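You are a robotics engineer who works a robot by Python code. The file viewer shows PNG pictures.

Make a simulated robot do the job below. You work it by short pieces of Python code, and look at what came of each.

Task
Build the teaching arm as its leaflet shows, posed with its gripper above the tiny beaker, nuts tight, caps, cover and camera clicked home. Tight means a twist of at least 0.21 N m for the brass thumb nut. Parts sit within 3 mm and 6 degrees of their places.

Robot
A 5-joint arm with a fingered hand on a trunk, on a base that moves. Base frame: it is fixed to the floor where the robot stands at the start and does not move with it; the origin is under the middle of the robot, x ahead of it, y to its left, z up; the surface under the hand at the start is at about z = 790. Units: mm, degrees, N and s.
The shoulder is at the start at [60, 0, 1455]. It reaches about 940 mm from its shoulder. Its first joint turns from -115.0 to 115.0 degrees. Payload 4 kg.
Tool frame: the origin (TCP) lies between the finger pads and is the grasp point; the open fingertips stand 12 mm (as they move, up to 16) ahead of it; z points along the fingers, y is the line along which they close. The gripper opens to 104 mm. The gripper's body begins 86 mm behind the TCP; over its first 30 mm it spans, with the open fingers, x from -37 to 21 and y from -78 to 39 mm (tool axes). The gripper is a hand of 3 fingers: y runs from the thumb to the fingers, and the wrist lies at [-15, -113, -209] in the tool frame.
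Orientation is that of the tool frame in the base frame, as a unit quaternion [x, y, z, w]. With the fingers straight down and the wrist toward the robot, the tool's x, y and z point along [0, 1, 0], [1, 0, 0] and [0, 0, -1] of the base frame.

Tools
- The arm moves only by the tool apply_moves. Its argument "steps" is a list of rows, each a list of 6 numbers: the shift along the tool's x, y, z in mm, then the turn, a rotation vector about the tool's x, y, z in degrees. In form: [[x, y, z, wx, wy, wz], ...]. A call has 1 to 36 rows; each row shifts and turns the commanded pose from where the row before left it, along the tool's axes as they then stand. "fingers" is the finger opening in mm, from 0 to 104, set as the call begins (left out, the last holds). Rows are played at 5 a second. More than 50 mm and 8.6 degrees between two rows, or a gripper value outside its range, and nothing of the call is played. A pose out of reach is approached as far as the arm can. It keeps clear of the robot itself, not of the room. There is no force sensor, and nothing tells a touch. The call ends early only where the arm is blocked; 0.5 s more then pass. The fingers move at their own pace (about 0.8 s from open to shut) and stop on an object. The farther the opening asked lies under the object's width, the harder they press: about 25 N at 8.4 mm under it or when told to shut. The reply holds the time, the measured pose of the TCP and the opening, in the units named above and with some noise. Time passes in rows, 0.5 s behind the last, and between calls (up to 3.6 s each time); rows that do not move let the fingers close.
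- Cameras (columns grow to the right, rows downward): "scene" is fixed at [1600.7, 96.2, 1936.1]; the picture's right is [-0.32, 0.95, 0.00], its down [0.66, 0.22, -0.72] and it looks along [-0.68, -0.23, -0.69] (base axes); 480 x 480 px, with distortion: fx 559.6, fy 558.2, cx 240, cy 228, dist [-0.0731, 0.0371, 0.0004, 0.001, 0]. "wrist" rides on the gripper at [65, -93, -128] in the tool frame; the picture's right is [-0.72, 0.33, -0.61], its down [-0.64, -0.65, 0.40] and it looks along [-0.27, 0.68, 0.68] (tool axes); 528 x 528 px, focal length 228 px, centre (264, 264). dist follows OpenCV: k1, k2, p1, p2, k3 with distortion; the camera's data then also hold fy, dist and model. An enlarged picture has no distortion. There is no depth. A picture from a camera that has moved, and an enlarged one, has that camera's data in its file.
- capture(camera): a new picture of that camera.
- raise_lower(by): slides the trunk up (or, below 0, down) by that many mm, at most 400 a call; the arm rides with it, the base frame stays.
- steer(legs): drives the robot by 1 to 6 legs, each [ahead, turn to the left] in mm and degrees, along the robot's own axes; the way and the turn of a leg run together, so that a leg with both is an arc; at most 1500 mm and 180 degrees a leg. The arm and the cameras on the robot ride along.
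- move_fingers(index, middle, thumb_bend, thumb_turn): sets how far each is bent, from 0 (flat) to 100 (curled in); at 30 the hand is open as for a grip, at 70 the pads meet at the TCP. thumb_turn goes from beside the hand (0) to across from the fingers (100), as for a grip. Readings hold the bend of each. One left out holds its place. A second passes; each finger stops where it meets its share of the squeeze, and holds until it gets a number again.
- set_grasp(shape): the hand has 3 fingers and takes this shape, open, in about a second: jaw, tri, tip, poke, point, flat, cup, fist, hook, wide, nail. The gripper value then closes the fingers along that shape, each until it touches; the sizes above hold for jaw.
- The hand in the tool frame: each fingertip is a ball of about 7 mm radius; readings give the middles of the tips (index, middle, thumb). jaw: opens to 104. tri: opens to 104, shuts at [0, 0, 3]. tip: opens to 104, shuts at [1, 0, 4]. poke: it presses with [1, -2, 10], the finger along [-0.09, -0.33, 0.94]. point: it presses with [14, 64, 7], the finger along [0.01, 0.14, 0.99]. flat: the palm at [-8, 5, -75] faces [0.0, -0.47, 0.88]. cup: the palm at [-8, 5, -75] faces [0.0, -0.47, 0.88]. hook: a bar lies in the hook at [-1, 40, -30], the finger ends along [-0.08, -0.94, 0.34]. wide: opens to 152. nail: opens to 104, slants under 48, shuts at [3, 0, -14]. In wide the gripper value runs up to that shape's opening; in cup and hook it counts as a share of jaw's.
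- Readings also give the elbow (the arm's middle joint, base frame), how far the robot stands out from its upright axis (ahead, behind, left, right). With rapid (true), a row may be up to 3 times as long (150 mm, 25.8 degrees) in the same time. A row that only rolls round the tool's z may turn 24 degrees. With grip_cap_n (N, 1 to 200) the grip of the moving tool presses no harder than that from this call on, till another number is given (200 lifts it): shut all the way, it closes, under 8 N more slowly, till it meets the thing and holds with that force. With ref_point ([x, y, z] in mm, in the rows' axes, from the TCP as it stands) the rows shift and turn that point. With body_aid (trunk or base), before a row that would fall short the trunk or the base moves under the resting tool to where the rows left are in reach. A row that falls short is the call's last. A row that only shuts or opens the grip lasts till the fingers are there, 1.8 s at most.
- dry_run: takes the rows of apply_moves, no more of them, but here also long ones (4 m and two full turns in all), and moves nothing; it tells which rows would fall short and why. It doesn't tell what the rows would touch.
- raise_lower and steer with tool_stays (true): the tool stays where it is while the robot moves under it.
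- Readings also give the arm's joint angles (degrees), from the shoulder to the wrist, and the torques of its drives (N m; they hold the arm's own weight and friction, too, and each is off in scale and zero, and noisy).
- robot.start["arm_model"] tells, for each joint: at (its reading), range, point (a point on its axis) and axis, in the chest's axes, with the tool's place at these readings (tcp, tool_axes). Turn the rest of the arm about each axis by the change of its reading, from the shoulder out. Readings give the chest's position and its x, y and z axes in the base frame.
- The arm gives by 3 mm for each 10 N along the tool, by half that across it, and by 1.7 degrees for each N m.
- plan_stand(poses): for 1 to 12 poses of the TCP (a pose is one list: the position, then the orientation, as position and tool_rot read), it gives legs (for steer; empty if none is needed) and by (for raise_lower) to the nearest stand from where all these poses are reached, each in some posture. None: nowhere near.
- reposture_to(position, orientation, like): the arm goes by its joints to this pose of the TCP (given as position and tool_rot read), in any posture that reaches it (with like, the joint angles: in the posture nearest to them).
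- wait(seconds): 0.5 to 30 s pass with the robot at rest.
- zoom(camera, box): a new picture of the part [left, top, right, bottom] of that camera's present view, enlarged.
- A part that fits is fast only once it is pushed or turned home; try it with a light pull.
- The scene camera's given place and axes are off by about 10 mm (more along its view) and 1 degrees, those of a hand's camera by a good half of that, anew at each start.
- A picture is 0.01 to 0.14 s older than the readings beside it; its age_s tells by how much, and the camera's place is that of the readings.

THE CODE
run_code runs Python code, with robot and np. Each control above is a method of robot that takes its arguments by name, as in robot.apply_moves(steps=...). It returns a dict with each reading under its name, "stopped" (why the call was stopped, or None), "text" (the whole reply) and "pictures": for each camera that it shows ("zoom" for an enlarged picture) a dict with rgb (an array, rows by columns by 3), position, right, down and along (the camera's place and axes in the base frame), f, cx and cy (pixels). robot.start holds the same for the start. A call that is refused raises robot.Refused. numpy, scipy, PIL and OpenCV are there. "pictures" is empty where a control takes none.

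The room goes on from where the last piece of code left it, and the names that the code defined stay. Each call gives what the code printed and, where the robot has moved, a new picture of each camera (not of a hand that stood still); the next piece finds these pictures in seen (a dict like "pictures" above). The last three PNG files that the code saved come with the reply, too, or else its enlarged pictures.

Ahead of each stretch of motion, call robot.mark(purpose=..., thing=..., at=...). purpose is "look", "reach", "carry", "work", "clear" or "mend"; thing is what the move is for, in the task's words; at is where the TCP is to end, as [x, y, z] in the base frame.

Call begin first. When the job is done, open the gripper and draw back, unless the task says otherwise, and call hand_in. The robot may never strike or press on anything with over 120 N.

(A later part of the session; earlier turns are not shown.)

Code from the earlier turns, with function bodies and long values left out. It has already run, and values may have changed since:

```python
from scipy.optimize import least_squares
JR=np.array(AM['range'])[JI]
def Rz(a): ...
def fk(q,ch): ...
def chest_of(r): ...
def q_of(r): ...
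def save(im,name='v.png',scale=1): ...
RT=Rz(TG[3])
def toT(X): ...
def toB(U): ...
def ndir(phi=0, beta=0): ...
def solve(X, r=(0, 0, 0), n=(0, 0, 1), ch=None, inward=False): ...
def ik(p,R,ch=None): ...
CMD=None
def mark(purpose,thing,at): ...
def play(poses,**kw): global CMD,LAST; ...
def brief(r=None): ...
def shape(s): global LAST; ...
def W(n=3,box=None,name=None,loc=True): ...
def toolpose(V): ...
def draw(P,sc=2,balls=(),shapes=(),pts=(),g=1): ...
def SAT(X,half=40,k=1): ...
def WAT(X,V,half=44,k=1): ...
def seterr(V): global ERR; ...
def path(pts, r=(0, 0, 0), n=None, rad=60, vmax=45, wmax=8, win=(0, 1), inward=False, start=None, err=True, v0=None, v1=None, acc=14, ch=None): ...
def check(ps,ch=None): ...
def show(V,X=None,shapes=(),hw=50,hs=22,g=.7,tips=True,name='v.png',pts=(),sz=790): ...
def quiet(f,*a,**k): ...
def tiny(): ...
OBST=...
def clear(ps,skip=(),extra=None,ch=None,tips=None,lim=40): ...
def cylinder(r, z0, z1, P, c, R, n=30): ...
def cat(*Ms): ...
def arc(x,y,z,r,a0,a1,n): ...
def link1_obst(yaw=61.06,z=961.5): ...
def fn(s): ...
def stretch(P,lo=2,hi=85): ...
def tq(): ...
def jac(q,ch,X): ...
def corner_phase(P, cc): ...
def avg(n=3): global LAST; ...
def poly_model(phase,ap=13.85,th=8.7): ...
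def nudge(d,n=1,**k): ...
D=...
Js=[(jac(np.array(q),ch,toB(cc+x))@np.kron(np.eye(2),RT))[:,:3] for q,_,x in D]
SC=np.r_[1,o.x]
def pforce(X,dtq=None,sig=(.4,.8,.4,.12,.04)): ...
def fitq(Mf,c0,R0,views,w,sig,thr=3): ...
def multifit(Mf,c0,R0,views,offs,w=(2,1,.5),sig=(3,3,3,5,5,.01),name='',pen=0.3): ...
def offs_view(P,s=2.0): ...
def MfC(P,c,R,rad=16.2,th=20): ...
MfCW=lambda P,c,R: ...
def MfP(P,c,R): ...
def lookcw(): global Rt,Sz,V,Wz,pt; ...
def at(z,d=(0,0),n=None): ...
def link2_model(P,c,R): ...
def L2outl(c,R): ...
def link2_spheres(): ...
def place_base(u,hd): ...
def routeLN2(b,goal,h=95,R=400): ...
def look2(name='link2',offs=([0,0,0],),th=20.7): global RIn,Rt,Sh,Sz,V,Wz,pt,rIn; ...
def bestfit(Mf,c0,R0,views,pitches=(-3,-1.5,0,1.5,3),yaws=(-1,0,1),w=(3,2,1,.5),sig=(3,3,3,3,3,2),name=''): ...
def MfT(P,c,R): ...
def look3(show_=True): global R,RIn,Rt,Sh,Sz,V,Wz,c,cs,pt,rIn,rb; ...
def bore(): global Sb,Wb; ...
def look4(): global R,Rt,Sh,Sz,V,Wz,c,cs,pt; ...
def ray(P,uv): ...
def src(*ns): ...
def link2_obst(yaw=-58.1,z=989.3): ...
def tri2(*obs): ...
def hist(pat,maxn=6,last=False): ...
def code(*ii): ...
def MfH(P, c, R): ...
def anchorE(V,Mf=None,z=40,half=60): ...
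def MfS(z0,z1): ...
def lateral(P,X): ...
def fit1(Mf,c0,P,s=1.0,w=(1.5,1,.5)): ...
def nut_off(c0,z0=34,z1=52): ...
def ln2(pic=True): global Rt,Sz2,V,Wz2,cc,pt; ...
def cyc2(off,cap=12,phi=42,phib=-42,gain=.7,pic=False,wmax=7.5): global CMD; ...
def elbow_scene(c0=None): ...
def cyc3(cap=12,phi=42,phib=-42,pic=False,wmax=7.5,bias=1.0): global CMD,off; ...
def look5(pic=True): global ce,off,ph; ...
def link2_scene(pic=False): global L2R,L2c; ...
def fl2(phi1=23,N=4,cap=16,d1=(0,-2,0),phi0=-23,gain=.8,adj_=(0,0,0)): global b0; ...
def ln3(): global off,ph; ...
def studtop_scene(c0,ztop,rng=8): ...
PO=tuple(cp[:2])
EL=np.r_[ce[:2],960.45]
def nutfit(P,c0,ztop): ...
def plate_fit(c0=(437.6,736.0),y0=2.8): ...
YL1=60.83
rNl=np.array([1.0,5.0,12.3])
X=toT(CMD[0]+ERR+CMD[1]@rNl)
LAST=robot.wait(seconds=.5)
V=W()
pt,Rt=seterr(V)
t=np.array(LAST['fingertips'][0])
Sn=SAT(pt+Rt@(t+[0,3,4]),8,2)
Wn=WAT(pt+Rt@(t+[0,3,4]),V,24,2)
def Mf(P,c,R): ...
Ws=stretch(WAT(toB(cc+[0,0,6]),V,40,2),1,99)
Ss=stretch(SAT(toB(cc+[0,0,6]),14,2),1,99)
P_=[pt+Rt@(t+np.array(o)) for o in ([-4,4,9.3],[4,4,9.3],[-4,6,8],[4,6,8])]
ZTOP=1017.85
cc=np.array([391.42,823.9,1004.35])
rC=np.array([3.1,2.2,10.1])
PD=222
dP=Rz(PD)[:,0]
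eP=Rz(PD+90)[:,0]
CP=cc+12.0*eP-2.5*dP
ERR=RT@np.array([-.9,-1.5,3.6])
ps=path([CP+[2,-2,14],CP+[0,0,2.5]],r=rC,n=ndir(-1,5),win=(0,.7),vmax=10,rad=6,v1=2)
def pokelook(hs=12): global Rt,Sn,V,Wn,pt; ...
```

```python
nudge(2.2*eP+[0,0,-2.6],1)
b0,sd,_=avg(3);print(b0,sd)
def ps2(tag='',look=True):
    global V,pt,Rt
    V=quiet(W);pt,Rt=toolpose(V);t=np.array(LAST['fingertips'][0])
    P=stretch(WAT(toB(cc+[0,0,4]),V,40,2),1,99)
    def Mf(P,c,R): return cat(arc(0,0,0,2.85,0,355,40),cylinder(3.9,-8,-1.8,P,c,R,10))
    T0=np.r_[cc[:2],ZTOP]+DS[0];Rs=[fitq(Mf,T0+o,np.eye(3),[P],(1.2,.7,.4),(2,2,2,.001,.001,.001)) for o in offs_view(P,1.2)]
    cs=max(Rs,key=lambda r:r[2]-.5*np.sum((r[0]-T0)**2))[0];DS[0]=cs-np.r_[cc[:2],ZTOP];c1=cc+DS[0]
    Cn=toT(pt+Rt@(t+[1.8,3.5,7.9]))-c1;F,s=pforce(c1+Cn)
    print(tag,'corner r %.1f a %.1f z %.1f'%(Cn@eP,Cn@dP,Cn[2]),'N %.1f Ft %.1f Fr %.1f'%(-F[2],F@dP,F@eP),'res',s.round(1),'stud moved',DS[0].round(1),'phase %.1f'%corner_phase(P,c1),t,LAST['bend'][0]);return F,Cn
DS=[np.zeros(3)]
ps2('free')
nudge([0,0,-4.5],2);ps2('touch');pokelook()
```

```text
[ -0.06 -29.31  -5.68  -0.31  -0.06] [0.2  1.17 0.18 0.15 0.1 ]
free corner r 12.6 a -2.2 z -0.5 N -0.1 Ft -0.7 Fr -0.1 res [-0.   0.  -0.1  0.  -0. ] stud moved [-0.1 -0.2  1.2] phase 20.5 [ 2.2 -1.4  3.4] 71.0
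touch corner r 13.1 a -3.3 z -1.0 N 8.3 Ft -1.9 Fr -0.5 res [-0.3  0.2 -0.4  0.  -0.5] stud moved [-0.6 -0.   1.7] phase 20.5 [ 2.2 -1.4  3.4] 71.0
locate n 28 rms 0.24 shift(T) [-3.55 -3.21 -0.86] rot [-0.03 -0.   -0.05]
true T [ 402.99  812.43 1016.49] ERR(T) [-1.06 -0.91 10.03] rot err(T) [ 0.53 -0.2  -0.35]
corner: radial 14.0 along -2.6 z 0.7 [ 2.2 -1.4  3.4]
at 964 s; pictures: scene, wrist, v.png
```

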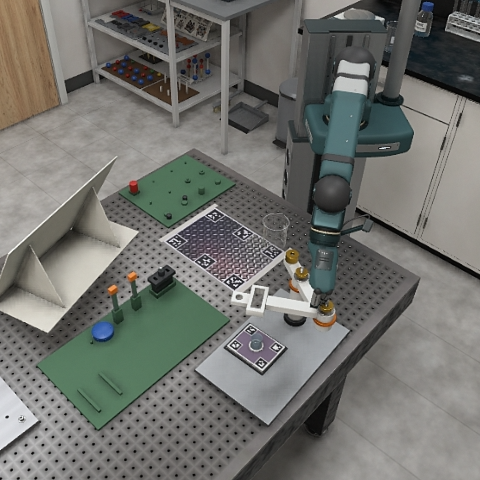

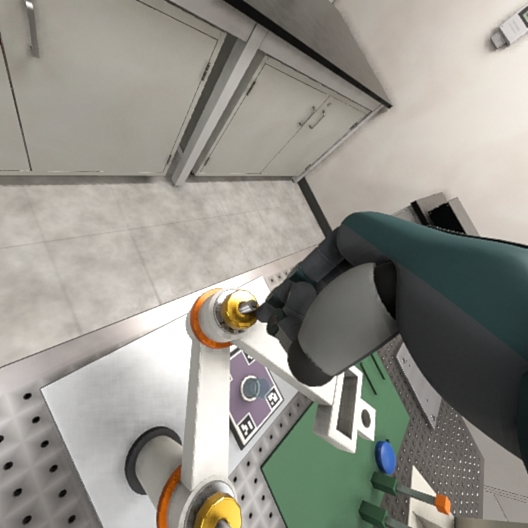

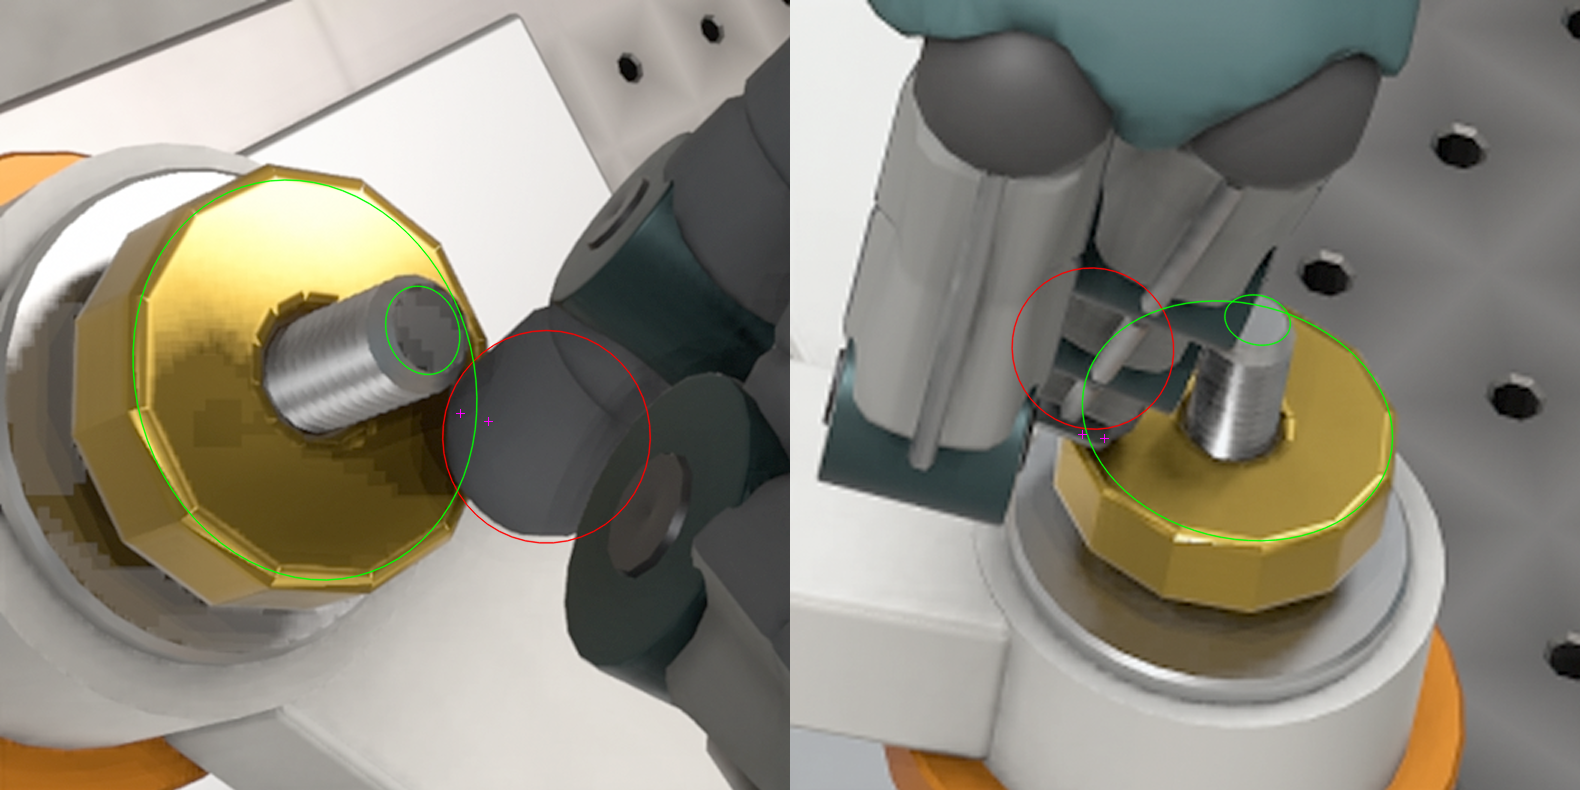

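```python
b0=np.array([-0.3,-29.9,-5.85,-0.45,0.])
def sphase():
    P=stretch(SAT(toB(cc+[0,0,3]),12,2),1,99)
    o=toT(P['position']);c1=cc+[DS[0][0]*0,0,0]
    # locate the nut by its polygon, free to shift; phase from the same fit
    best=None
    for p0 in PHS[-1]+np.array([0,-4,-8,-14]):
        r=fitq(poly_model(p0,14.5,8.6),SN[0],np.eye(3),[P],(1.2,.7,.4),(2,2,.001,1,1,4))
        if best is None or r[2]>best[1][2]: best=(p0,r)
    p0,(c,R,n,m)=best;ph=p0+np.degrees(np.arctan2(R[1,0],R[0,0]));PHS.append(ph);SN[0]=c
    print('      scene: nut at',(c-cc).round(1),'phase %.1f (%d/%d)'%(ph,n,m));return ph
PHS=[16.7];SN=[cc.copy()];sphase()
for k in range(4):
    nudge(2.2*dP+[0,0,-3.2],1);F,Cn=ps2(k);sphase()
    if F@dP>19 or -F[2]>42 or Cn@eP>14.6 or Cn[2]<-3.5: break
pokelook()
```

```text
scene: nut at [ 0.4 -0.2 -0. ] phase 15.7 (119/127)
0 corner r 12.7 a -2.2 z -1.3 N 14.3 Ft -0.2 Fr -0.0 res [-0.1 -0.3  0.5 -0.2 -0.1] stud moved [-0.5  0.   1.7] phase 21.0 [ 2.2 -1.4  3.4] 71.0
      scene: nut at [ 0.4 -0.2 -0. ] phase 16.0 (121/131)
1 corner r 13.3 a -3.9 z -0.8 N 19.2 Ft 1.3 Fr 1.2 res [ 0.8 -0.1  0.4  0.2  1.4] stud moved [-1.  -0.1  2.2] phase 20.5 [1.9 1.7 3.3] 71.0
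      scene: nut at [ 0.5 -0.1 -0. ] phase 16.0 (116/124)
2 corner r 13.7 a -4.2 z -2.3 N 26.3 Ft 2.3 Fr 2.1 res [-0.1 -1.1  2.1 -0.7 -0.2] stud moved [-1.3 -0.   2.8] phase 20.5 [2.  2.  4.1] 70.0
      scene: nut at [ 0.8 -0.1 -0. ] phase 16.0 (119/125)
3 corner r 13.4 a -4.9 z -0.1 N 31.7 Ft 6.6 Fr 0.9 res [-0.3 -0.9  1.7 -0.7 -0.5] stud moved [-1.4  0.1  2.2] phase 19.5 [2.1 3.2 2.6] 71.0
      scene: nut at [ 0.5  0.1 -0. ] phase 15.8 (118/123)
locate n 24 rms 0.39 shift(T) [-2.27 -2.94 -0.26] rot [ 0.05 -0.09 -0.01]
true T [ 399.33  810.97 1017.31] ERR(T) [ 1.82  3.52 23.66] rot err(T) [ 1.25 -1.34 -0.47]
corner: radial 13.7 along -3.7 z 2.1 [2.1 3.2 2.6]
at 966 s; pictures: scene, wrist, v.png
```

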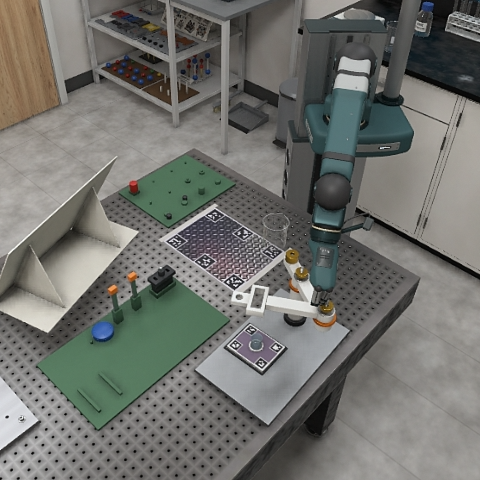

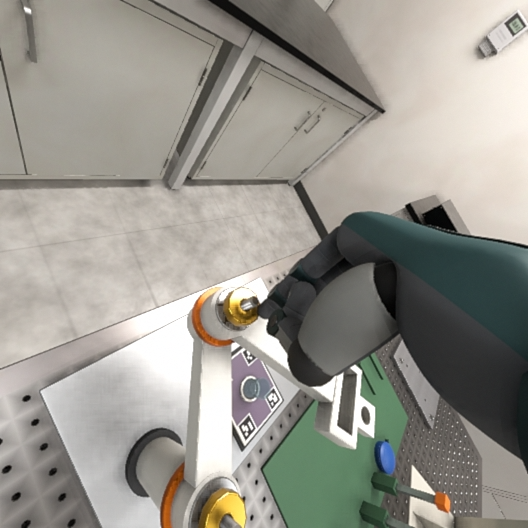

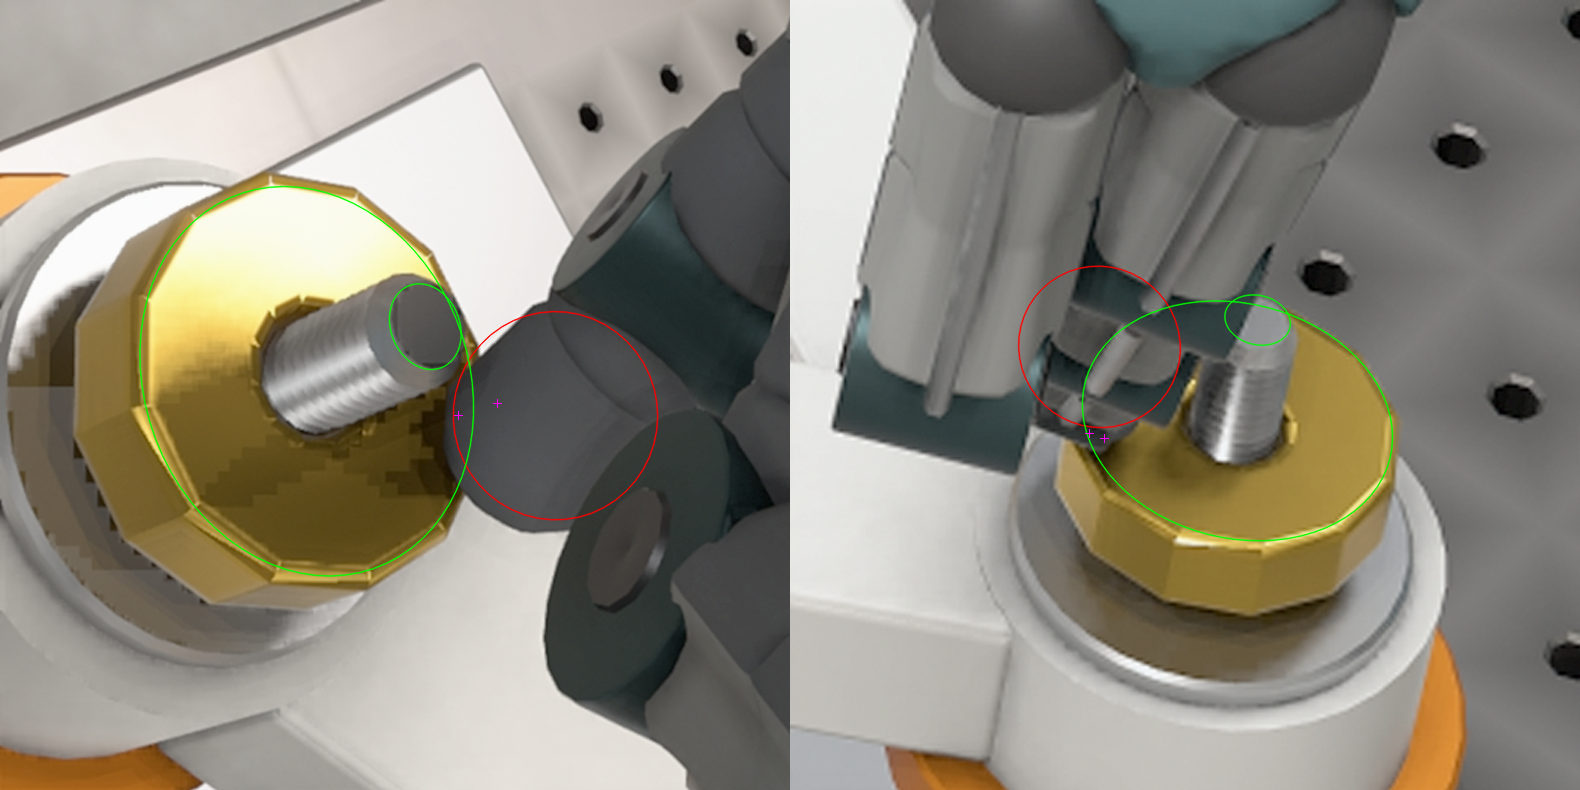

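```python
for k in range(4):
    nudge(2.5*dP+[0,0,-1.2],1);F,Cn=ps2(k);sphase()
    if F@dP>19 or -F[2]>44 or Cn@eP>14.8 or Cn[2]<-3.5 or Cn@dP>3 or PHS[-1]<12: break
pokelook()
```

```text
0 corner r 12.6 a -3.9 z -0.6 N 33.6 Ft 6.6 Fr 1.7 res [-0.2 -0.5  0.9 -0.4 -0.3] stud moved [-1.   0.1  1.8] phase 18.5 [2.2 4.2 4. ] 70.0
      scene: nut at [ 0.4  0.1 -0. ] phase 15.4 (118/127)
1 corner r 13.7 a -3.7 z -0.3 N 37.1 Ft 9.1 Fr 1.2 res [-0.2 -1.2  2.3 -0.9 -0.5] stud moved [-1.2  0.2  1.8] phase 17.5 [1.1 4.9 3.8] 70.0
      scene: nut at [ 0.3  0.2 -0. ] phase 15.5 (113/122)
2 corner r 13.8 a -3.6 z -0.9 N 38.2 Ft 12.3 Fr 2.0 res [ 0.7 -0.3  0.7  0.   1.4] stud moved [-1.4  0.3  1.6] phase 13.5 [1.1 6.3 4.6] 69.0
      scene: nut at [ 0.2  0.3 -0. ] phase 13.5 (120/126)
3 corner r 13.4 a -0.1 z -0.8 N 39.7 Ft 15.6 Fr -1.7 res [ 0.4 -1.6  3.2 -1.   0.7] stud moved [-1.5  0.4  1.5] phase 10.0 [2.  4.2 4.4] 69.0
      scene: nut at [ 0.1  0.5 -0. ] phase 5.8 (103/111)
locate n 27 rms 0.32 shift(T) [-3.69 -1.97 -0.75] rot [ 0.17 -0.12 -0.02]
true T [ 394.55  807.64 1017.71] ERR(T) [ 4.47  6.88 28.85] rot err(T) [ 1.71 -2.13 -0.56]
corner: radial 13.3 along 1.0 z 0.7 [2.  4.2 4.4]
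at 969 s; pictures: scene, wrist, v.png
```

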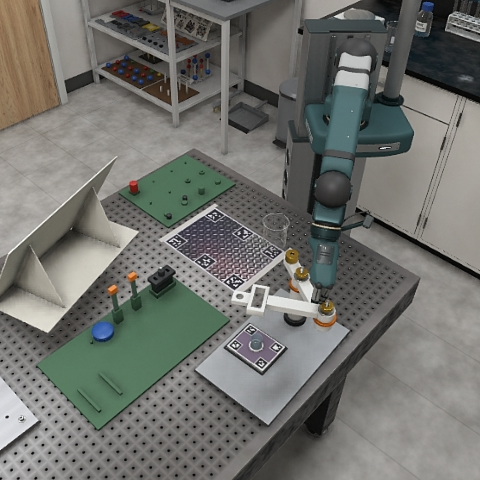

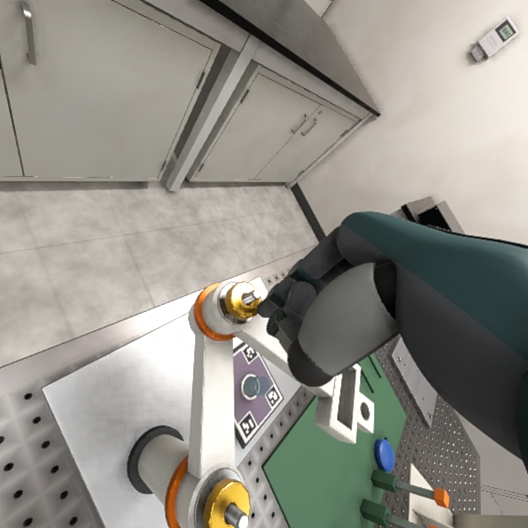

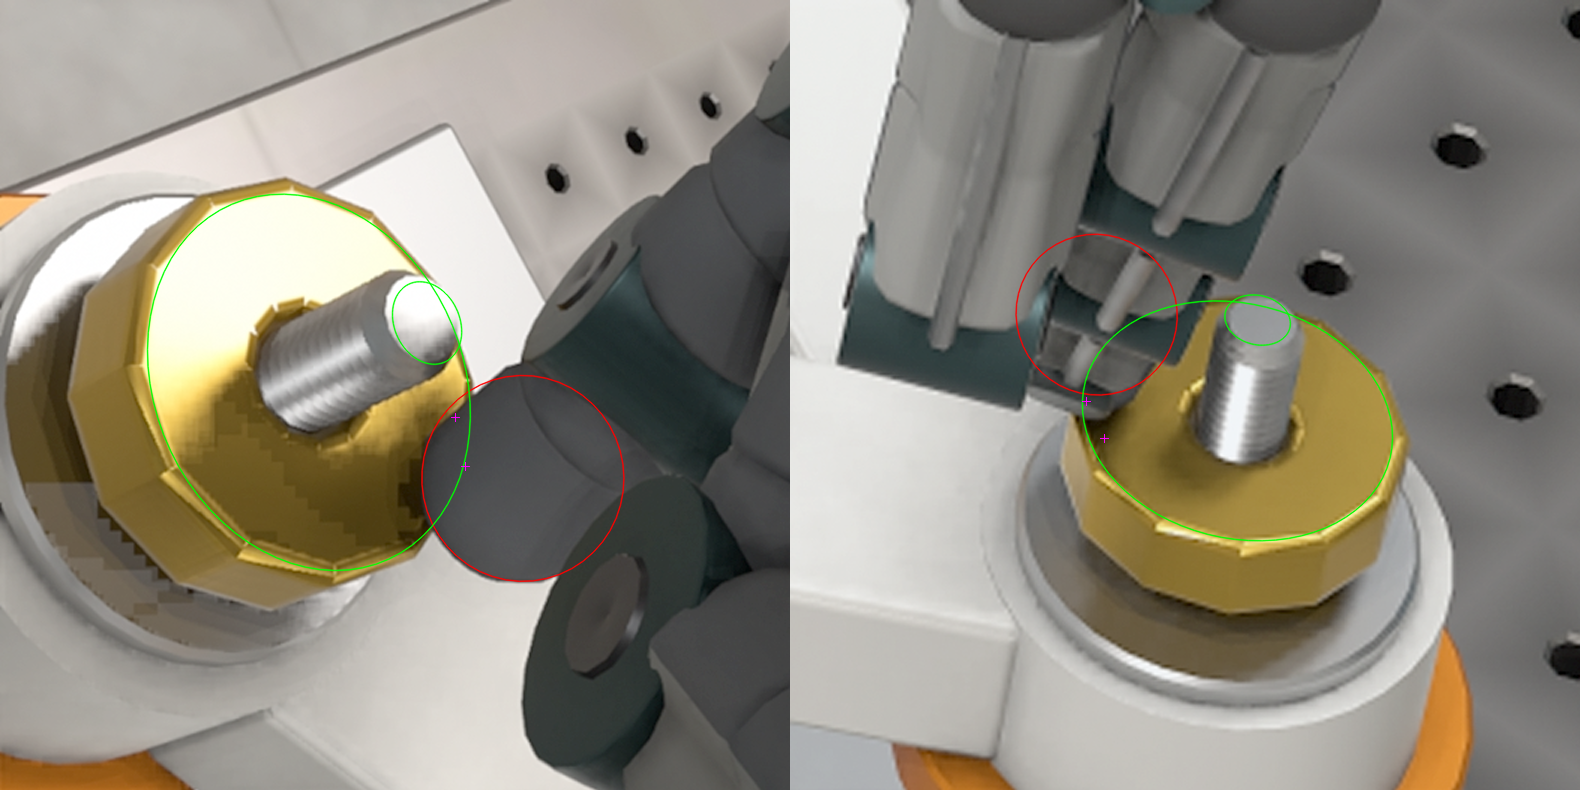

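```python
print(SC)
def fest(dt,X):
    J=(jac(q_of(LAST),chest_of(LAST),toB(X))@np.kron(np.eye(2),RT))[:,:3];out=[]
    for S,name in ((SC,'cal'),(np.ones(5),'raw')):
        for rows in ([0,1,2],[0,1,3],[0,2,3]):
            F=np.linalg.solve((J*S[:,None])[rows],dt[rows]);out.append('%s%s N %.1f Ft %.1f Fr %.1f'%(name,rows[1:],-F[2],F@dP,F@eP))
    print(' | '.join(out));return J
m,sd,_=avg(3);print(m,sd,m-b0)
J=fest(m-b0,cc+12.8*eP);print(J.round(3))
PHS[-1]=3;sphase();F,Cn=ps2('held');tiny()
```

```text
[1.   1.29 0.78 0.88 0.98]
[ -0.2  -15.73  -0.26   1.75  -0.24] [ 0.72 22.53  9.57  4.16  0.39] [ 0.1  14.17  5.59  2.2  -0.24]
cal[1, 2] N 15.3 Ft 1.5 Fr -0.2 | cal[1, 3] N 14.7 Ft 4.2 Fr -0.7 | cal[2, 3] N 11.8 Ft 5.7 Fr -1.0 | raw[1, 2] N 22.5 Ft -11.6 Fr 2.5 | raw[1, 3] N 20.1 Ft 0.0 Fr 0.1 | raw[2, 3] N 7.5 Ft 6.5 Fr -1.2
[[ 0.36 -0.61  0.  ]
 [-0.13 -0.07 -0.7 ]
 [-0.31 -0.17 -0.43]
 [-0.18 -0.1  -0.11]
 [ 0.01  0.02  0.01]]
      scene: nut at [-0.8  0.4 -0. ] phase 3.7 (107/108)
held corner r 12.9 a 18.1 z -19.3 N 1.6 Ft -2.8 Fr 0.9 res [ 0.5 -0.2  0.4  0.   0.8] stud moved [-2.5  0.3  1.9] phase 10.0 [ 3.  -4.5  0.5] 72.0
at 970 s; pictures: scene, wrist, none.png
```

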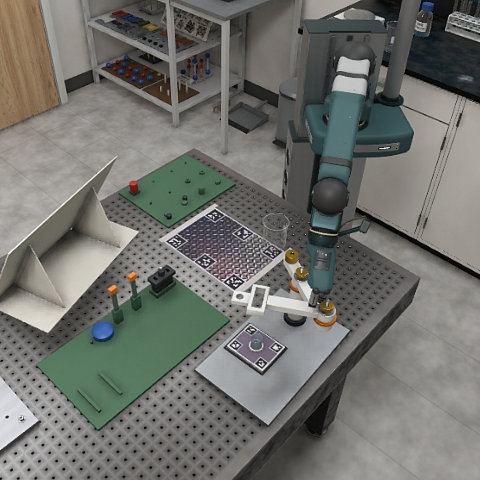

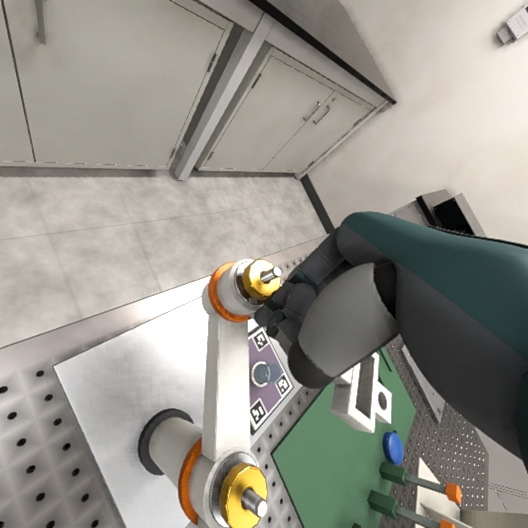

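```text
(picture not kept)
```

```python
V=W();pt,Rt=seterr(V);t=np.array(LAST['fingertips'][0]);Cn=toT(pt+Rt@t)-cc;print('ball',Cn,np.hypot(*Cn[:2]),np.degrees(np.arctan2(Cn[1],Cn[0])))
a,b=show(V,cc+[0,-8,-8],shapes=[('c',[*cc[:2],ZTOP,2.85]),('c',[*cc,13.6])],hw=70,hs=24)
cp,Pp=studtop_scene(PO,990.8,1.5);print('nut1',nutfit(Pp,np.r_[cp[:2],976.6],990.8))
```

```text
locate n 30 rms 0.66 shift(T) [-1.38 -3.32 -1.76] rot [ 0.09 -0.1   0.02]
true T [388.05 799.42 995.41] ERR(T) [-2.03 -1.34  6.55] rot err(T) [ 0.17 -0.16 -0.15]
ball [ -8.79 -24.21  -9.11] 25.75753230725841 -109.96051678273822
[328.36 710.25 990.8 ] 56 57
nut1 (np.float64(976.52), np.float64(26.6), 110, 141, 'facet 26.8')
at 970 s; pictures: v.png
```

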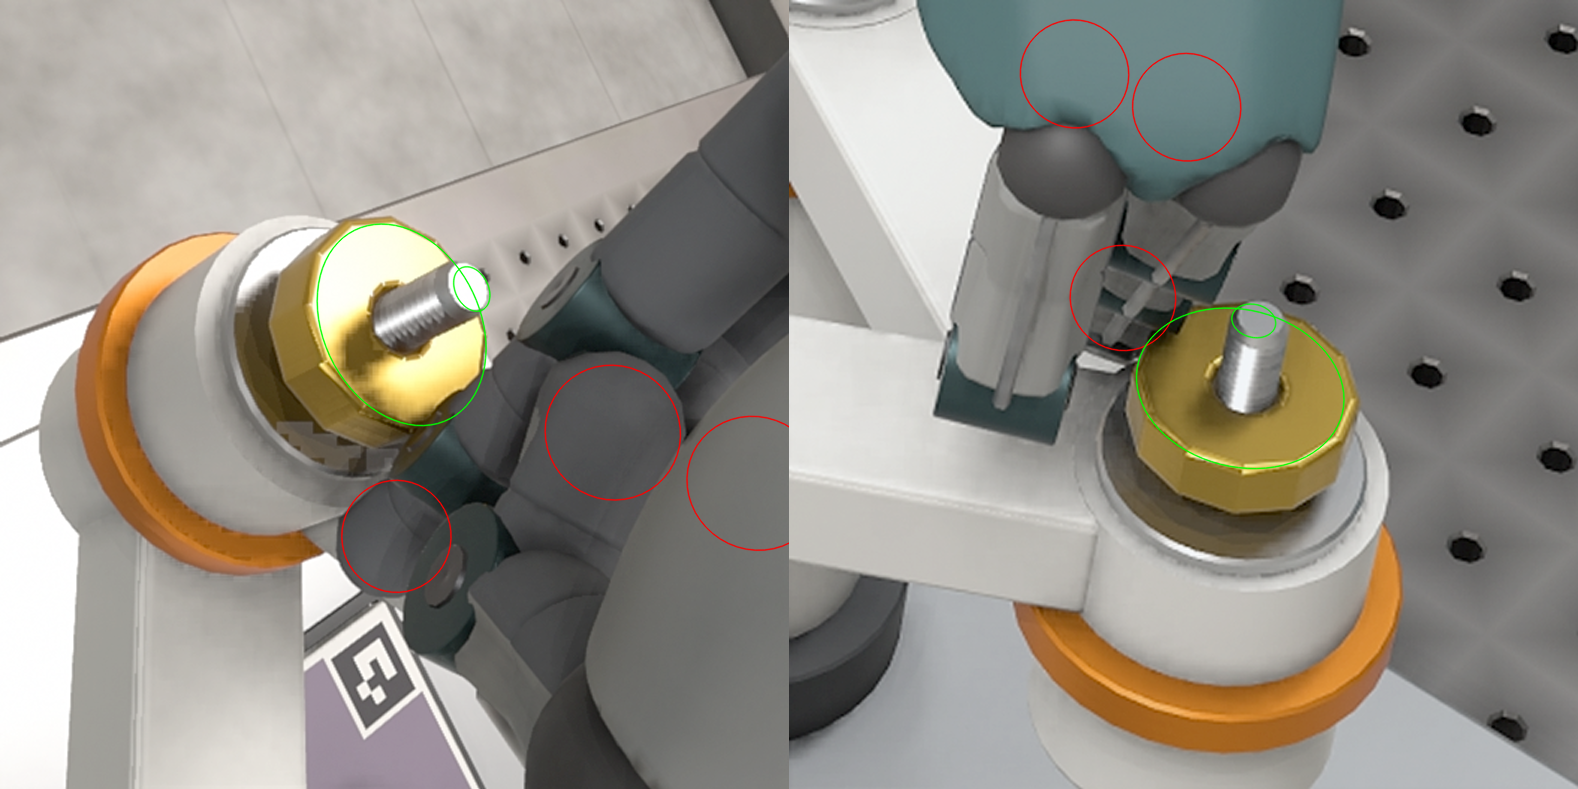

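```python
print(JR, np.linalg.norm((np.array(robot.start['position'])-[60,0,1455])[:2]))
ce,Pe=studtop_scene(cc[:2]+[-.8,.4],ZTOP,1.5);cc=np.r_[ce[:2],1004.3];EL=np.r_[ce[:2],960.1]
print('nut2',nutfit(Pe,cc,ZTOP))
rC=np.array([4.0,2.2,10.3]);CP=cc+12.4*eP-4.3*dP
X=toT(CMD[0]+ERR+CMD[1]@rC);ERR=RT@np.array([-2.0,-1.2,6.0])
ps=path([X+[-2,-4,14],cc+22*eP+8*dP+[0,0,12],CP+[0,0,9],CP+[0,0,3]],r=rC,n=ndir(-1,19),win=(.25,.9),vmax=12,rad=6,v1=2);check(ps)
clear(ps,lim=10,skip=('w2','L1stud','L1hex'))
print([ (toT(p+ERR+R_@rC)-cc).round(0) for p,R_ in ps])
mark('mend','brass thumb nut',ps[-1][0]+ERR)
play(ps);brief();pokelook()
```

```text
[[-112.  112.]
 [ -18.  155.]
 [   2.  147.]
 [-115.  115.]
 [-172.  172.]] 275.74626017409554
[ 390.48  824.23 1017.85] 58 59
nut2 (np.float64(1004.38), np.float64(3.7), 91, 137, 'facet 3.5')
rows 7 q range [17.53 45.35 37.36 27.32 -3.06] [18.48 62.58 74.73 62.12 -1.88] ok
clear {'L2_15': (-1, 0, 10), 'L2_30': (3, 0, 10), 'L2hub': (-2, 0, 10)}
[array([ -3., -21., -20.]), array([ -4., -23., -11.]), array([ -2., -24.,  -1.]), array([  5., -23.,   7.]), array([ 10., -16.,  11.]), array([11., -8.,  9.]), array([11., -6.,  5.]), array([11., -6.,  3.])]
t 972 T [ 406.51  818.12 1017.9 ] gap 0.0 q [17.4 62.5 37.1 62.2 -2.5] yawT 31.5 tips [[2.7, -0.8, 3.0], [-9.4, -3.7, -46.6], [5.8, -3.1, -41.0]] bend [71.0, 93.0, 100.0, 100.0]
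   meas-cmd (T) [-0.58  1.59  6.08] rot [ 0.26 -0.05 -0.41] tq [  0.1  -34.34  -6.15  -0.37   0.04]
locate n 61 rms 0.24 shift(T) [-1.83 -1.51 -0.27] rot [-0.02 -0.16  0.08]
true T [ 405.75  815.6  1017.3 ] ERR(T) [-1.34 -0.93  5.48] rot err(T) [ 0.32 -0.06 -0.39]
corner: radial 13.4 along -5.2 z 1.8 [ 2.7 -0.8  3. ]
at 972 s; pictures: scene, wrist, v.png
```

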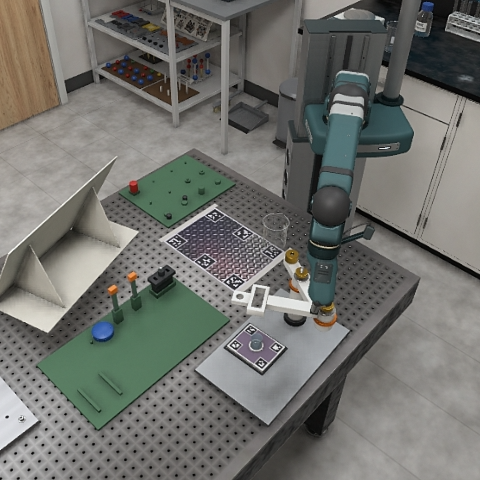

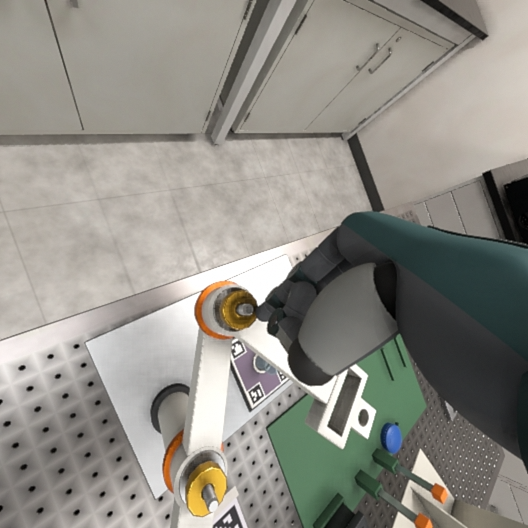

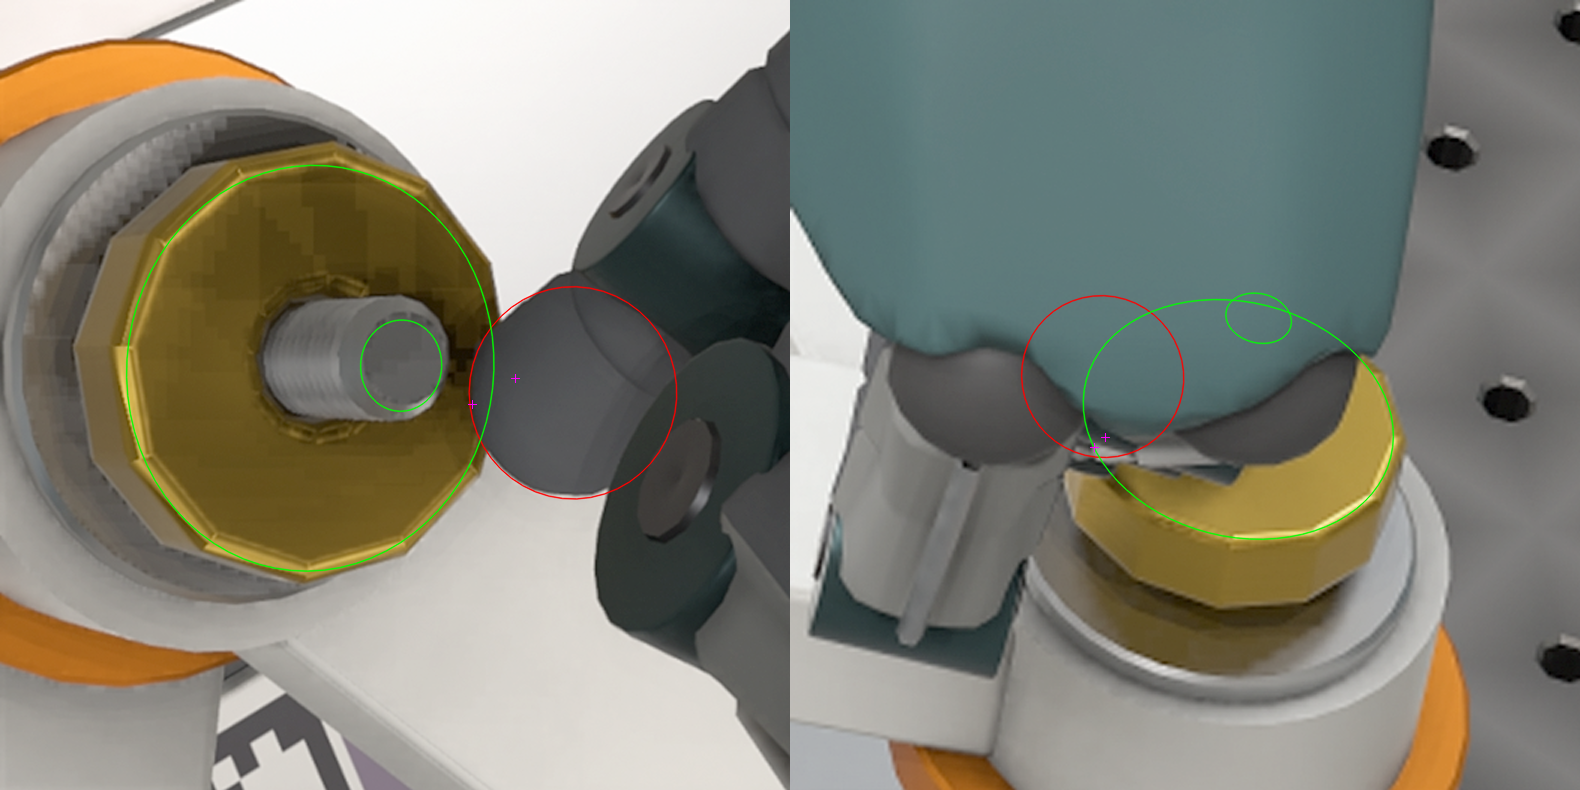

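```python
b0,sd,_=avg(4);print(b0,sd)
J=(jac(q_of(LAST),chest_of(LAST),toB(cc+12.4*eP))@np.kron(np.eye(2),RT))[:,:3];print((J@np.c_[dP,eP,[0,0,-1]]).round(3))
LOG=[]
def ps3(tag=''):
    global V,pt,Rt
    V=quiet(W);pt,Rt=toolpose(V);t=np.array(LAST['fingertips'][0])
    P=stretch(WAT(toB(cc+[0,0,2]),V,40,2),1,99)
    best=None
    for p0 in PHS[-1]+np.array([0,-3,-6,-10,-15]):
      for o in offs_view(P,1.0)[1::2]+[np.zeros(3)]:
        r=fitq(lambda P,c,R,p0=p0:cat(poly_model(p0,14.5,8.6)(P,c,R),arc(0,0,13.55,2.85,0,355,24)),SN[0]+o,np.eye(3),[P],(1.0,.6,.4),(2,2,.001,.5,.5,4))
        if best is None or r[2]>best[1][2]: best=(p0,r)
    p0,(c1,R,n,m)=best;ph=p0+np.degrees(np.arctan2(R[1,0],R[0,0]));PHS.append(ph);SN[0]=c1
    Cn=toT(pt+Rt@(t+[1.8,3.5,7.9]))-c1;F,s=pforce(c1+Cn)
    LOG.append(dict(q=q_of(LAST),tq=tq().copy(),b0=b0.copy(),F=F,Cn=Cn,ph=ph,cmd=toT(CMD[0]),true=toT(pt),tip=t,X=c1+Cn,ch=chest_of(LAST)))
    print(tag,'r %.1f a %.1f z %.1f'%(Cn@eP,Cn@dP,Cn[2]),'| N %.1f Ft %.1f Fr %.1f'%(-F[2],F@dP,F@eP),'res',s.round(1),'| nut',(c1-cc).round(1),'phase %.1f (%d/%d)'%(ph,n,m),'tip',t,'defl',((toT(pt)-toT(CMD[0]))@np.c_[dP,eP,[0,0,1]]).round(1))
    global PW;PW=P;return F,Cn
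PHS=[3.7];SN=[cc.copy()];ps3('free')
mark('work','brass thumb nut',CMD[0]+ERR+RT@[-6,-6,-2])
nudge(1.8*dP+[0,0,-5.0],2);ps3('touch')
for k in range(3):
    nudge(1.6*dP+[0,0,-5],1);F,Cn=ps3(k)
    if Cn@eP>13.8 or Cn[2]<-3.5 or abs(F@dP/F[2])>.3: break
save(draw(PW,1.6,[(pt+Rt@np.array(LAST['fingertips'][0]),7)],[('c',[*SN[0],13.6])],[toB(SN[0]+Cn)],g=.7))
```

```text
[ -0.14 -33.87  -6.2   -0.33  -0.02] [0.17 0.34 0.16 0.05 0.05]
[[ 0.14  0.69 -0.  ]
 [ 0.14 -0.03  0.7 ]
 [ 0.26 -0.06  0.39]
 [ 0.24 -0.05  0.03]
 [-0.02 -0.04 -0.  ]]
free r 12.4 a -5.2 z 1.7 | N 0.3 Ft 0.3 Fr -0.0 res [ 0.4  0.1 -0.1  0.2  0.7] | nut [ 0.6  0.4 -0. ] phase 3.6 (116/120) tip [ 2.7 -0.8  3. ] defl [1.1 0.1 5.4]
touch r 11.8 a -5.6 z 1.4 | N 8.2 Ft 3.0 Fr -0.8 res [-0.1  0.  -0.  -0.  -0.2] | nut [ 0.5  0.5 -0. ] phase 3.9 (114/120) tip [ 2.8 -0.8  2.5] defl [-0.8 -0.6  9.7]
0 r 11.9 a -4.2 z 1.0 | N 17.1 Ft 7.2 Fr -0.7 res [-0.1 -1.3  2.1 -0.5 -0.2] | nut [0.1 0.6 0.2] phase 4.1 (113/121) tip [ 2.7 -2.2  2.3] defl [-2.  -0.7 13.8]
at 975 s; pictures: scene, wrist, v.png
```

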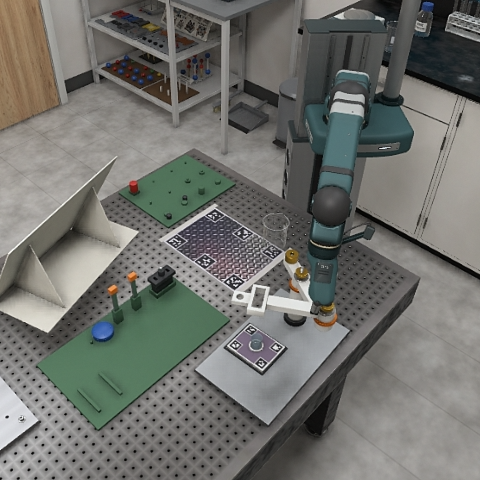

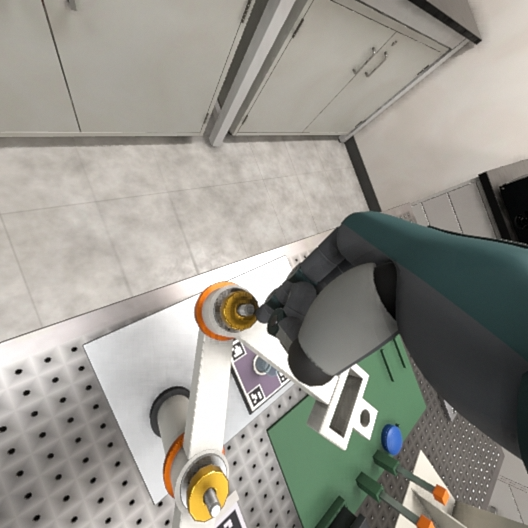

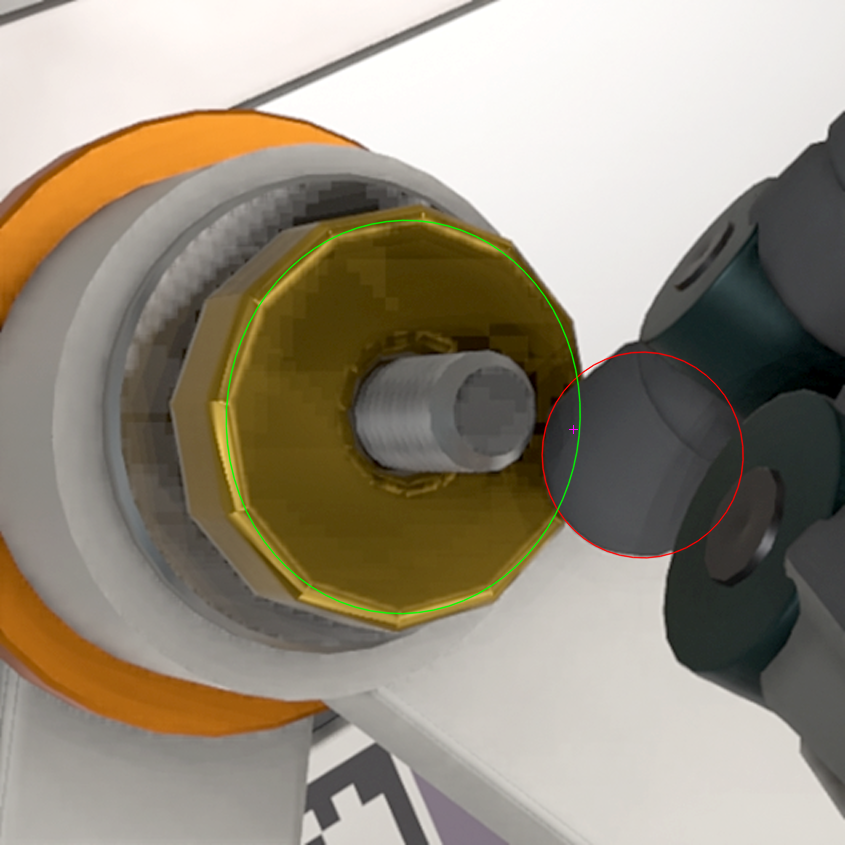

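```python
def pw(Cn):
    save(draw(PW,1.6,[(pt+Rt@np.array(LAST['fingertips'][0]),7)],[('c',[*SN[0],13.6])],[toB(SN[0]+Cn)],g=.7))
for k in range(3):
    nudge([0,0,-6],1);F,Cn=ps3(k)
    if Cn@eP>13.8 or Cn[2]<-3.5 or abs(F@dP/F[2])>.42 or Cn@dP>0: break
pw(Cn)
```

```text
0 r 11.6 a -4.8 z 1.4 | N 25.2 Ft 9.9 Fr -2.6 res [-0.6 -1.1  1.6 -0.6 -1. ] | nut [ 0.3  0.7 -0.3] phase 0.7 (116/132) tip [ 3.1 -2.6  2. ] defl [-2.9 -0.4 19.3]
1 r 12.0 a -4.9 z 1.0 | N 33.7 Ft 13.2 Fr -2.5 res [-0.  -1.5  2.5 -0.5 -0. ] | nut [ 0.1  0.8 -0.3] phase 3.5 (113/122) tip [ 3.2 -4.9  1.6] defl [-5.   0.2 23.9]
2 r 12.4 a -5.6 z 1.0 | N 43.4 Ft 14.5 Fr -2.9 res [ 0.5 -1.5  2.5 -0.4  0.8] | nut [-0.7  1.4 -0.8] phase 3.6 (111/118) tip [ 3.2 -6.1  0.9] defl [-6.3 -0.2 28.4]
at 977 s; pictures: scene, wrist, v.png
```

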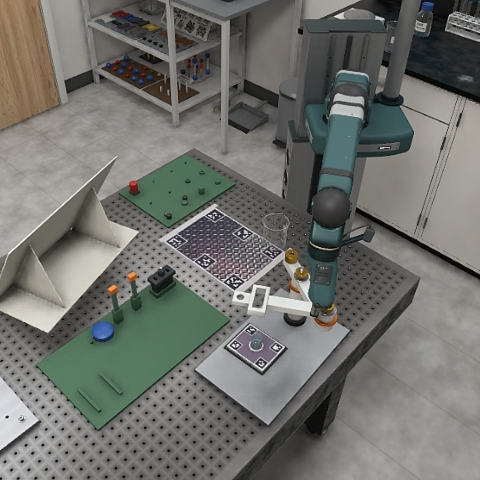

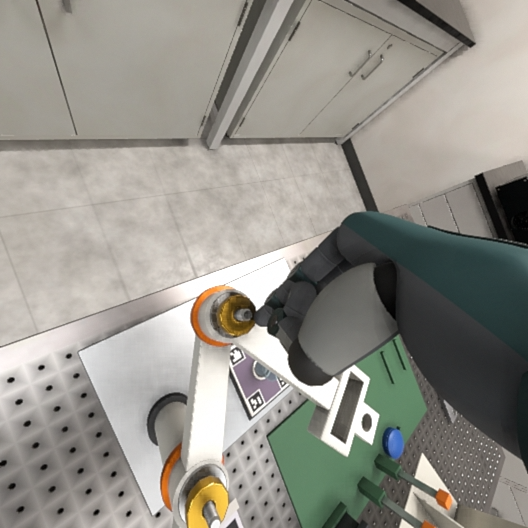

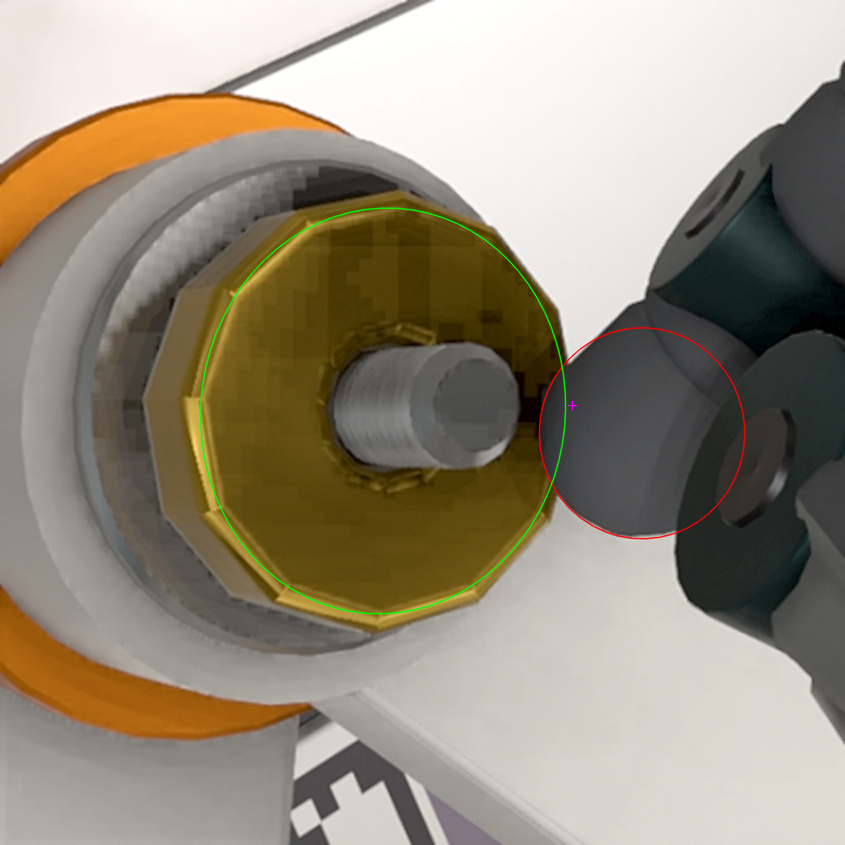

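```python
sg=np.array([.4,.8,.4,.12,.04]);ch=chest_of(LAST)
# first push: rebuilt from the printed force and residuals (N,Ft,Fr,res,tip y,tip z)
A1=[(8.3,-1.9,-.5,[-.3,.2,-.4,0,-.5],-1.4,3.4),(14.3,-.2,0,[-.1,-.3,.5,-.2,-.1],-1.4,3.4),(19.2,1.3,1.2,[.8,-.1,.4,.2,1.4],1.7,3.3),(26.3,2.3,2.1,[-.1,-1.1,2.1,-.7,-.2],2,4.1),
    (31.7,6.6,.9,[-.3,-.9,1.7,-.7,-.5],3.2,2.6),(33.6,6.6,1.7,[-.2,-.5,.9,-.4,-.3],4.2,4),(37.1,9.1,1.2,[-.2,-1.2,2.3,-.9,-.5],4.9,3.8),(38.2,12.3,2,[.7,-.3,.7,0,1.4],6.3,4.6),(39.7,15.6,-1.7,[.4,-1.6,3.2,-1,.7],4.2,4.4)]
DAT=[]
for i,(N,Ft,Fr,rs,ty,tz) in enumerate(A1):
    be=5-2.4*N/40;p,R=solve(toB(cc+12.8*eP-3*dP),np.array([4,ty+3.5,11.]),ndir(-1,be));q=ik(p,R)
    J=(jac(q,ch,toB(cc+12.8*eP-3*dP))@np.kron(np.eye(2),RT))[:,:3];F=Ft*dP+Fr*eP+[0,0,-N]
    dt=(J*SC[:,None])@F-np.array(rs)*sg
    if i==0: dt=dt+np.array([-0.06,-29.31,-5.68,-0.31,-0.06])-np.array([-0.3,-29.9,-5.85,-0.45,0.])
    DAT.append((J,dt,RT.T@R,ty+1.2,1))
for L in LOG[1:]:
    J=(jac(L['q'],L['ch'],toB(L['X']))@np.kron(np.eye(2),RT))[:,:3];DAT.append((J,L['tq']-L['b0'],RT.T@fk(L['q'],L['ch'])[1],L['tip'][1]+.8,2))
OLD=[(Jo,np.array(d[1]),None,None,0) for Jo,d in zip(Js,D)]
for J,dt,R,fl,k in DAT: print(k,dt.round(2),fl)
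def cal(x,out=False,use_old=True,flexw=1):
    S=np.r_[1,1.29,x[0],x[1],1];R_=[];Fs=[]
    for J,dt,R,fl,k in DAT+(OLD if use_old else []):
        s2=np.array([.4,.6,.3,.12,.06]);A=(J*S[:,None])/s2[:,None];F=np.linalg.lstsq(A,dt/s2,rcond=None)[0];R_.append(A@F-dt/s2);Fs.append([k,-F[2],F@dP,F@eP])
        if R is not None and flexw: Ftool=-R.T@F;R_.append([flexw*(x[2]*Ftool[1]+x[3]*Ftool[2]-fl)/1.0])
    return np.array(Fs) if out else np.concatenate(R_)
for uo,fw in((False,0),(True,0),(False,1),(True,1)):
    o=least_squares(cal,[.78,.88,.5,0],kwargs=dict(use_old=uo,flexw=fw));Jc=o.jac[:,:4 if fw else 2]
    print('old',uo,'flex',fw,o.x.round(3),'+-',np.sqrt(np.diag(np.linalg.inv(Jc.T@Jc))).round(3),'rms %.2f'%np.sqrt(np.mean(o.fun**2)));Fs=cal(o.x,True,uo);print('   N ',Fs[:,1].round(0));print('   Ft',Fs[:,2].round(1))
tiny()
```

```text
1 [-0.25  7.68  2.66  0.5  -0.06] -0.19999999999999996
1 [ 0.01 13.27  4.59  1.23 -0.13] -0.19999999999999996
1 [ 0.7  17.81  6.65  1.93 -0.31] 2.9
1 [ 1.82 25.24  8.63  2.88 -0.37] 3.2
1 [ 1.67 30.86 11.91  4.34 -0.47] 4.4
1 [ 2.19 32.24 12.86  4.49 -0.52] 5.4
1 [ 2.19 36.48 14.25  5.45 -0.59] 6.1000000000000005
1 [ 2.83 37.32 16.13  6.09 -0.76] 7.5
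1 [ 0.84 40.5  16.73  7.1  -0.72] 5.4
2 [-0.1   8.07  3.19  0.96 -0.07] 0.0
2 [ 0.55 17.96  5.9   2.16 -0.22] -1.4000000000000001
2 [-0.19 25.79  9.26  3.14 -0.23] -1.8
2 [ 0.07 34.63 12.2   4.08 -0.39] -4.1000000000000005
2 [-0.23 43.75 15.43  4.7  -0.52] -5.3
old False flex 0 [0.71 0.86 0.5  0.  ] +- [0.01 0.04] rms 0.57
   N  [ 9. 15. 19. 27. 32. 34. 38. 39. 41.  8. 18. 26. 35. 44.]
   Ft [-1.1 -0.   1.5  2.5  7.2  7.4  9.8 13.3 16.3  3.2  7.4 10.3 13.6 15.1]
old True flex 0 [0.7  0.81 0.5  0.  ] +- [0.01 0.02] rms 0.60
   N  [ 9. 14. 19. 27. 32. 34. 37. 38. 40.  8. 17. 26. 34. 44. 12.  9. 23. 15. 21. 31. 26. 17.]
   Ft [-0.9  0.4  2.2  3.4  8.6  8.8 11.5 15.3 18.6  3.5  8.  11.2 14.8 16.4 -2.2 -2.4 -3.7 -2.4 -7.2 10.7  9.5  5. ]
old False flex 1 [0.69 0.79 0.63 0.07] +- [0.01 0.04 0.08 0.02] rms 1.25
   N  [ 9. 14. 19. 27. 32. 34. 37. 38. 40.  8. 17. 26. 34. 44.]
   Ft [-0.8  0.6  2.5  3.8  9.2  9.4 12.2 16.1 19.5  3.6  8.2 11.6 15.3 17. ]
old True flex 1 [0.69 0.79 0.63 0.08] +- [0.01 0.02 0.07 0.02] rms 1.09
   N  [ 9. 14. 19. 27. 32. 34. 37. 38. 40.  8. 17. 26. 34. 44. 12.  9. 23. 15. 21. 31. 26. 17.]
   Ft [-0.8  0.6  2.5  3.9  9.4  9.7 12.5 16.4 19.8  3.6  8.3 11.7 15.4 17.2 -2.2 -2.4 -3.2 -2.  -7.  11.6 10.3  5.5]
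at 977 s; pictures: none.png
```

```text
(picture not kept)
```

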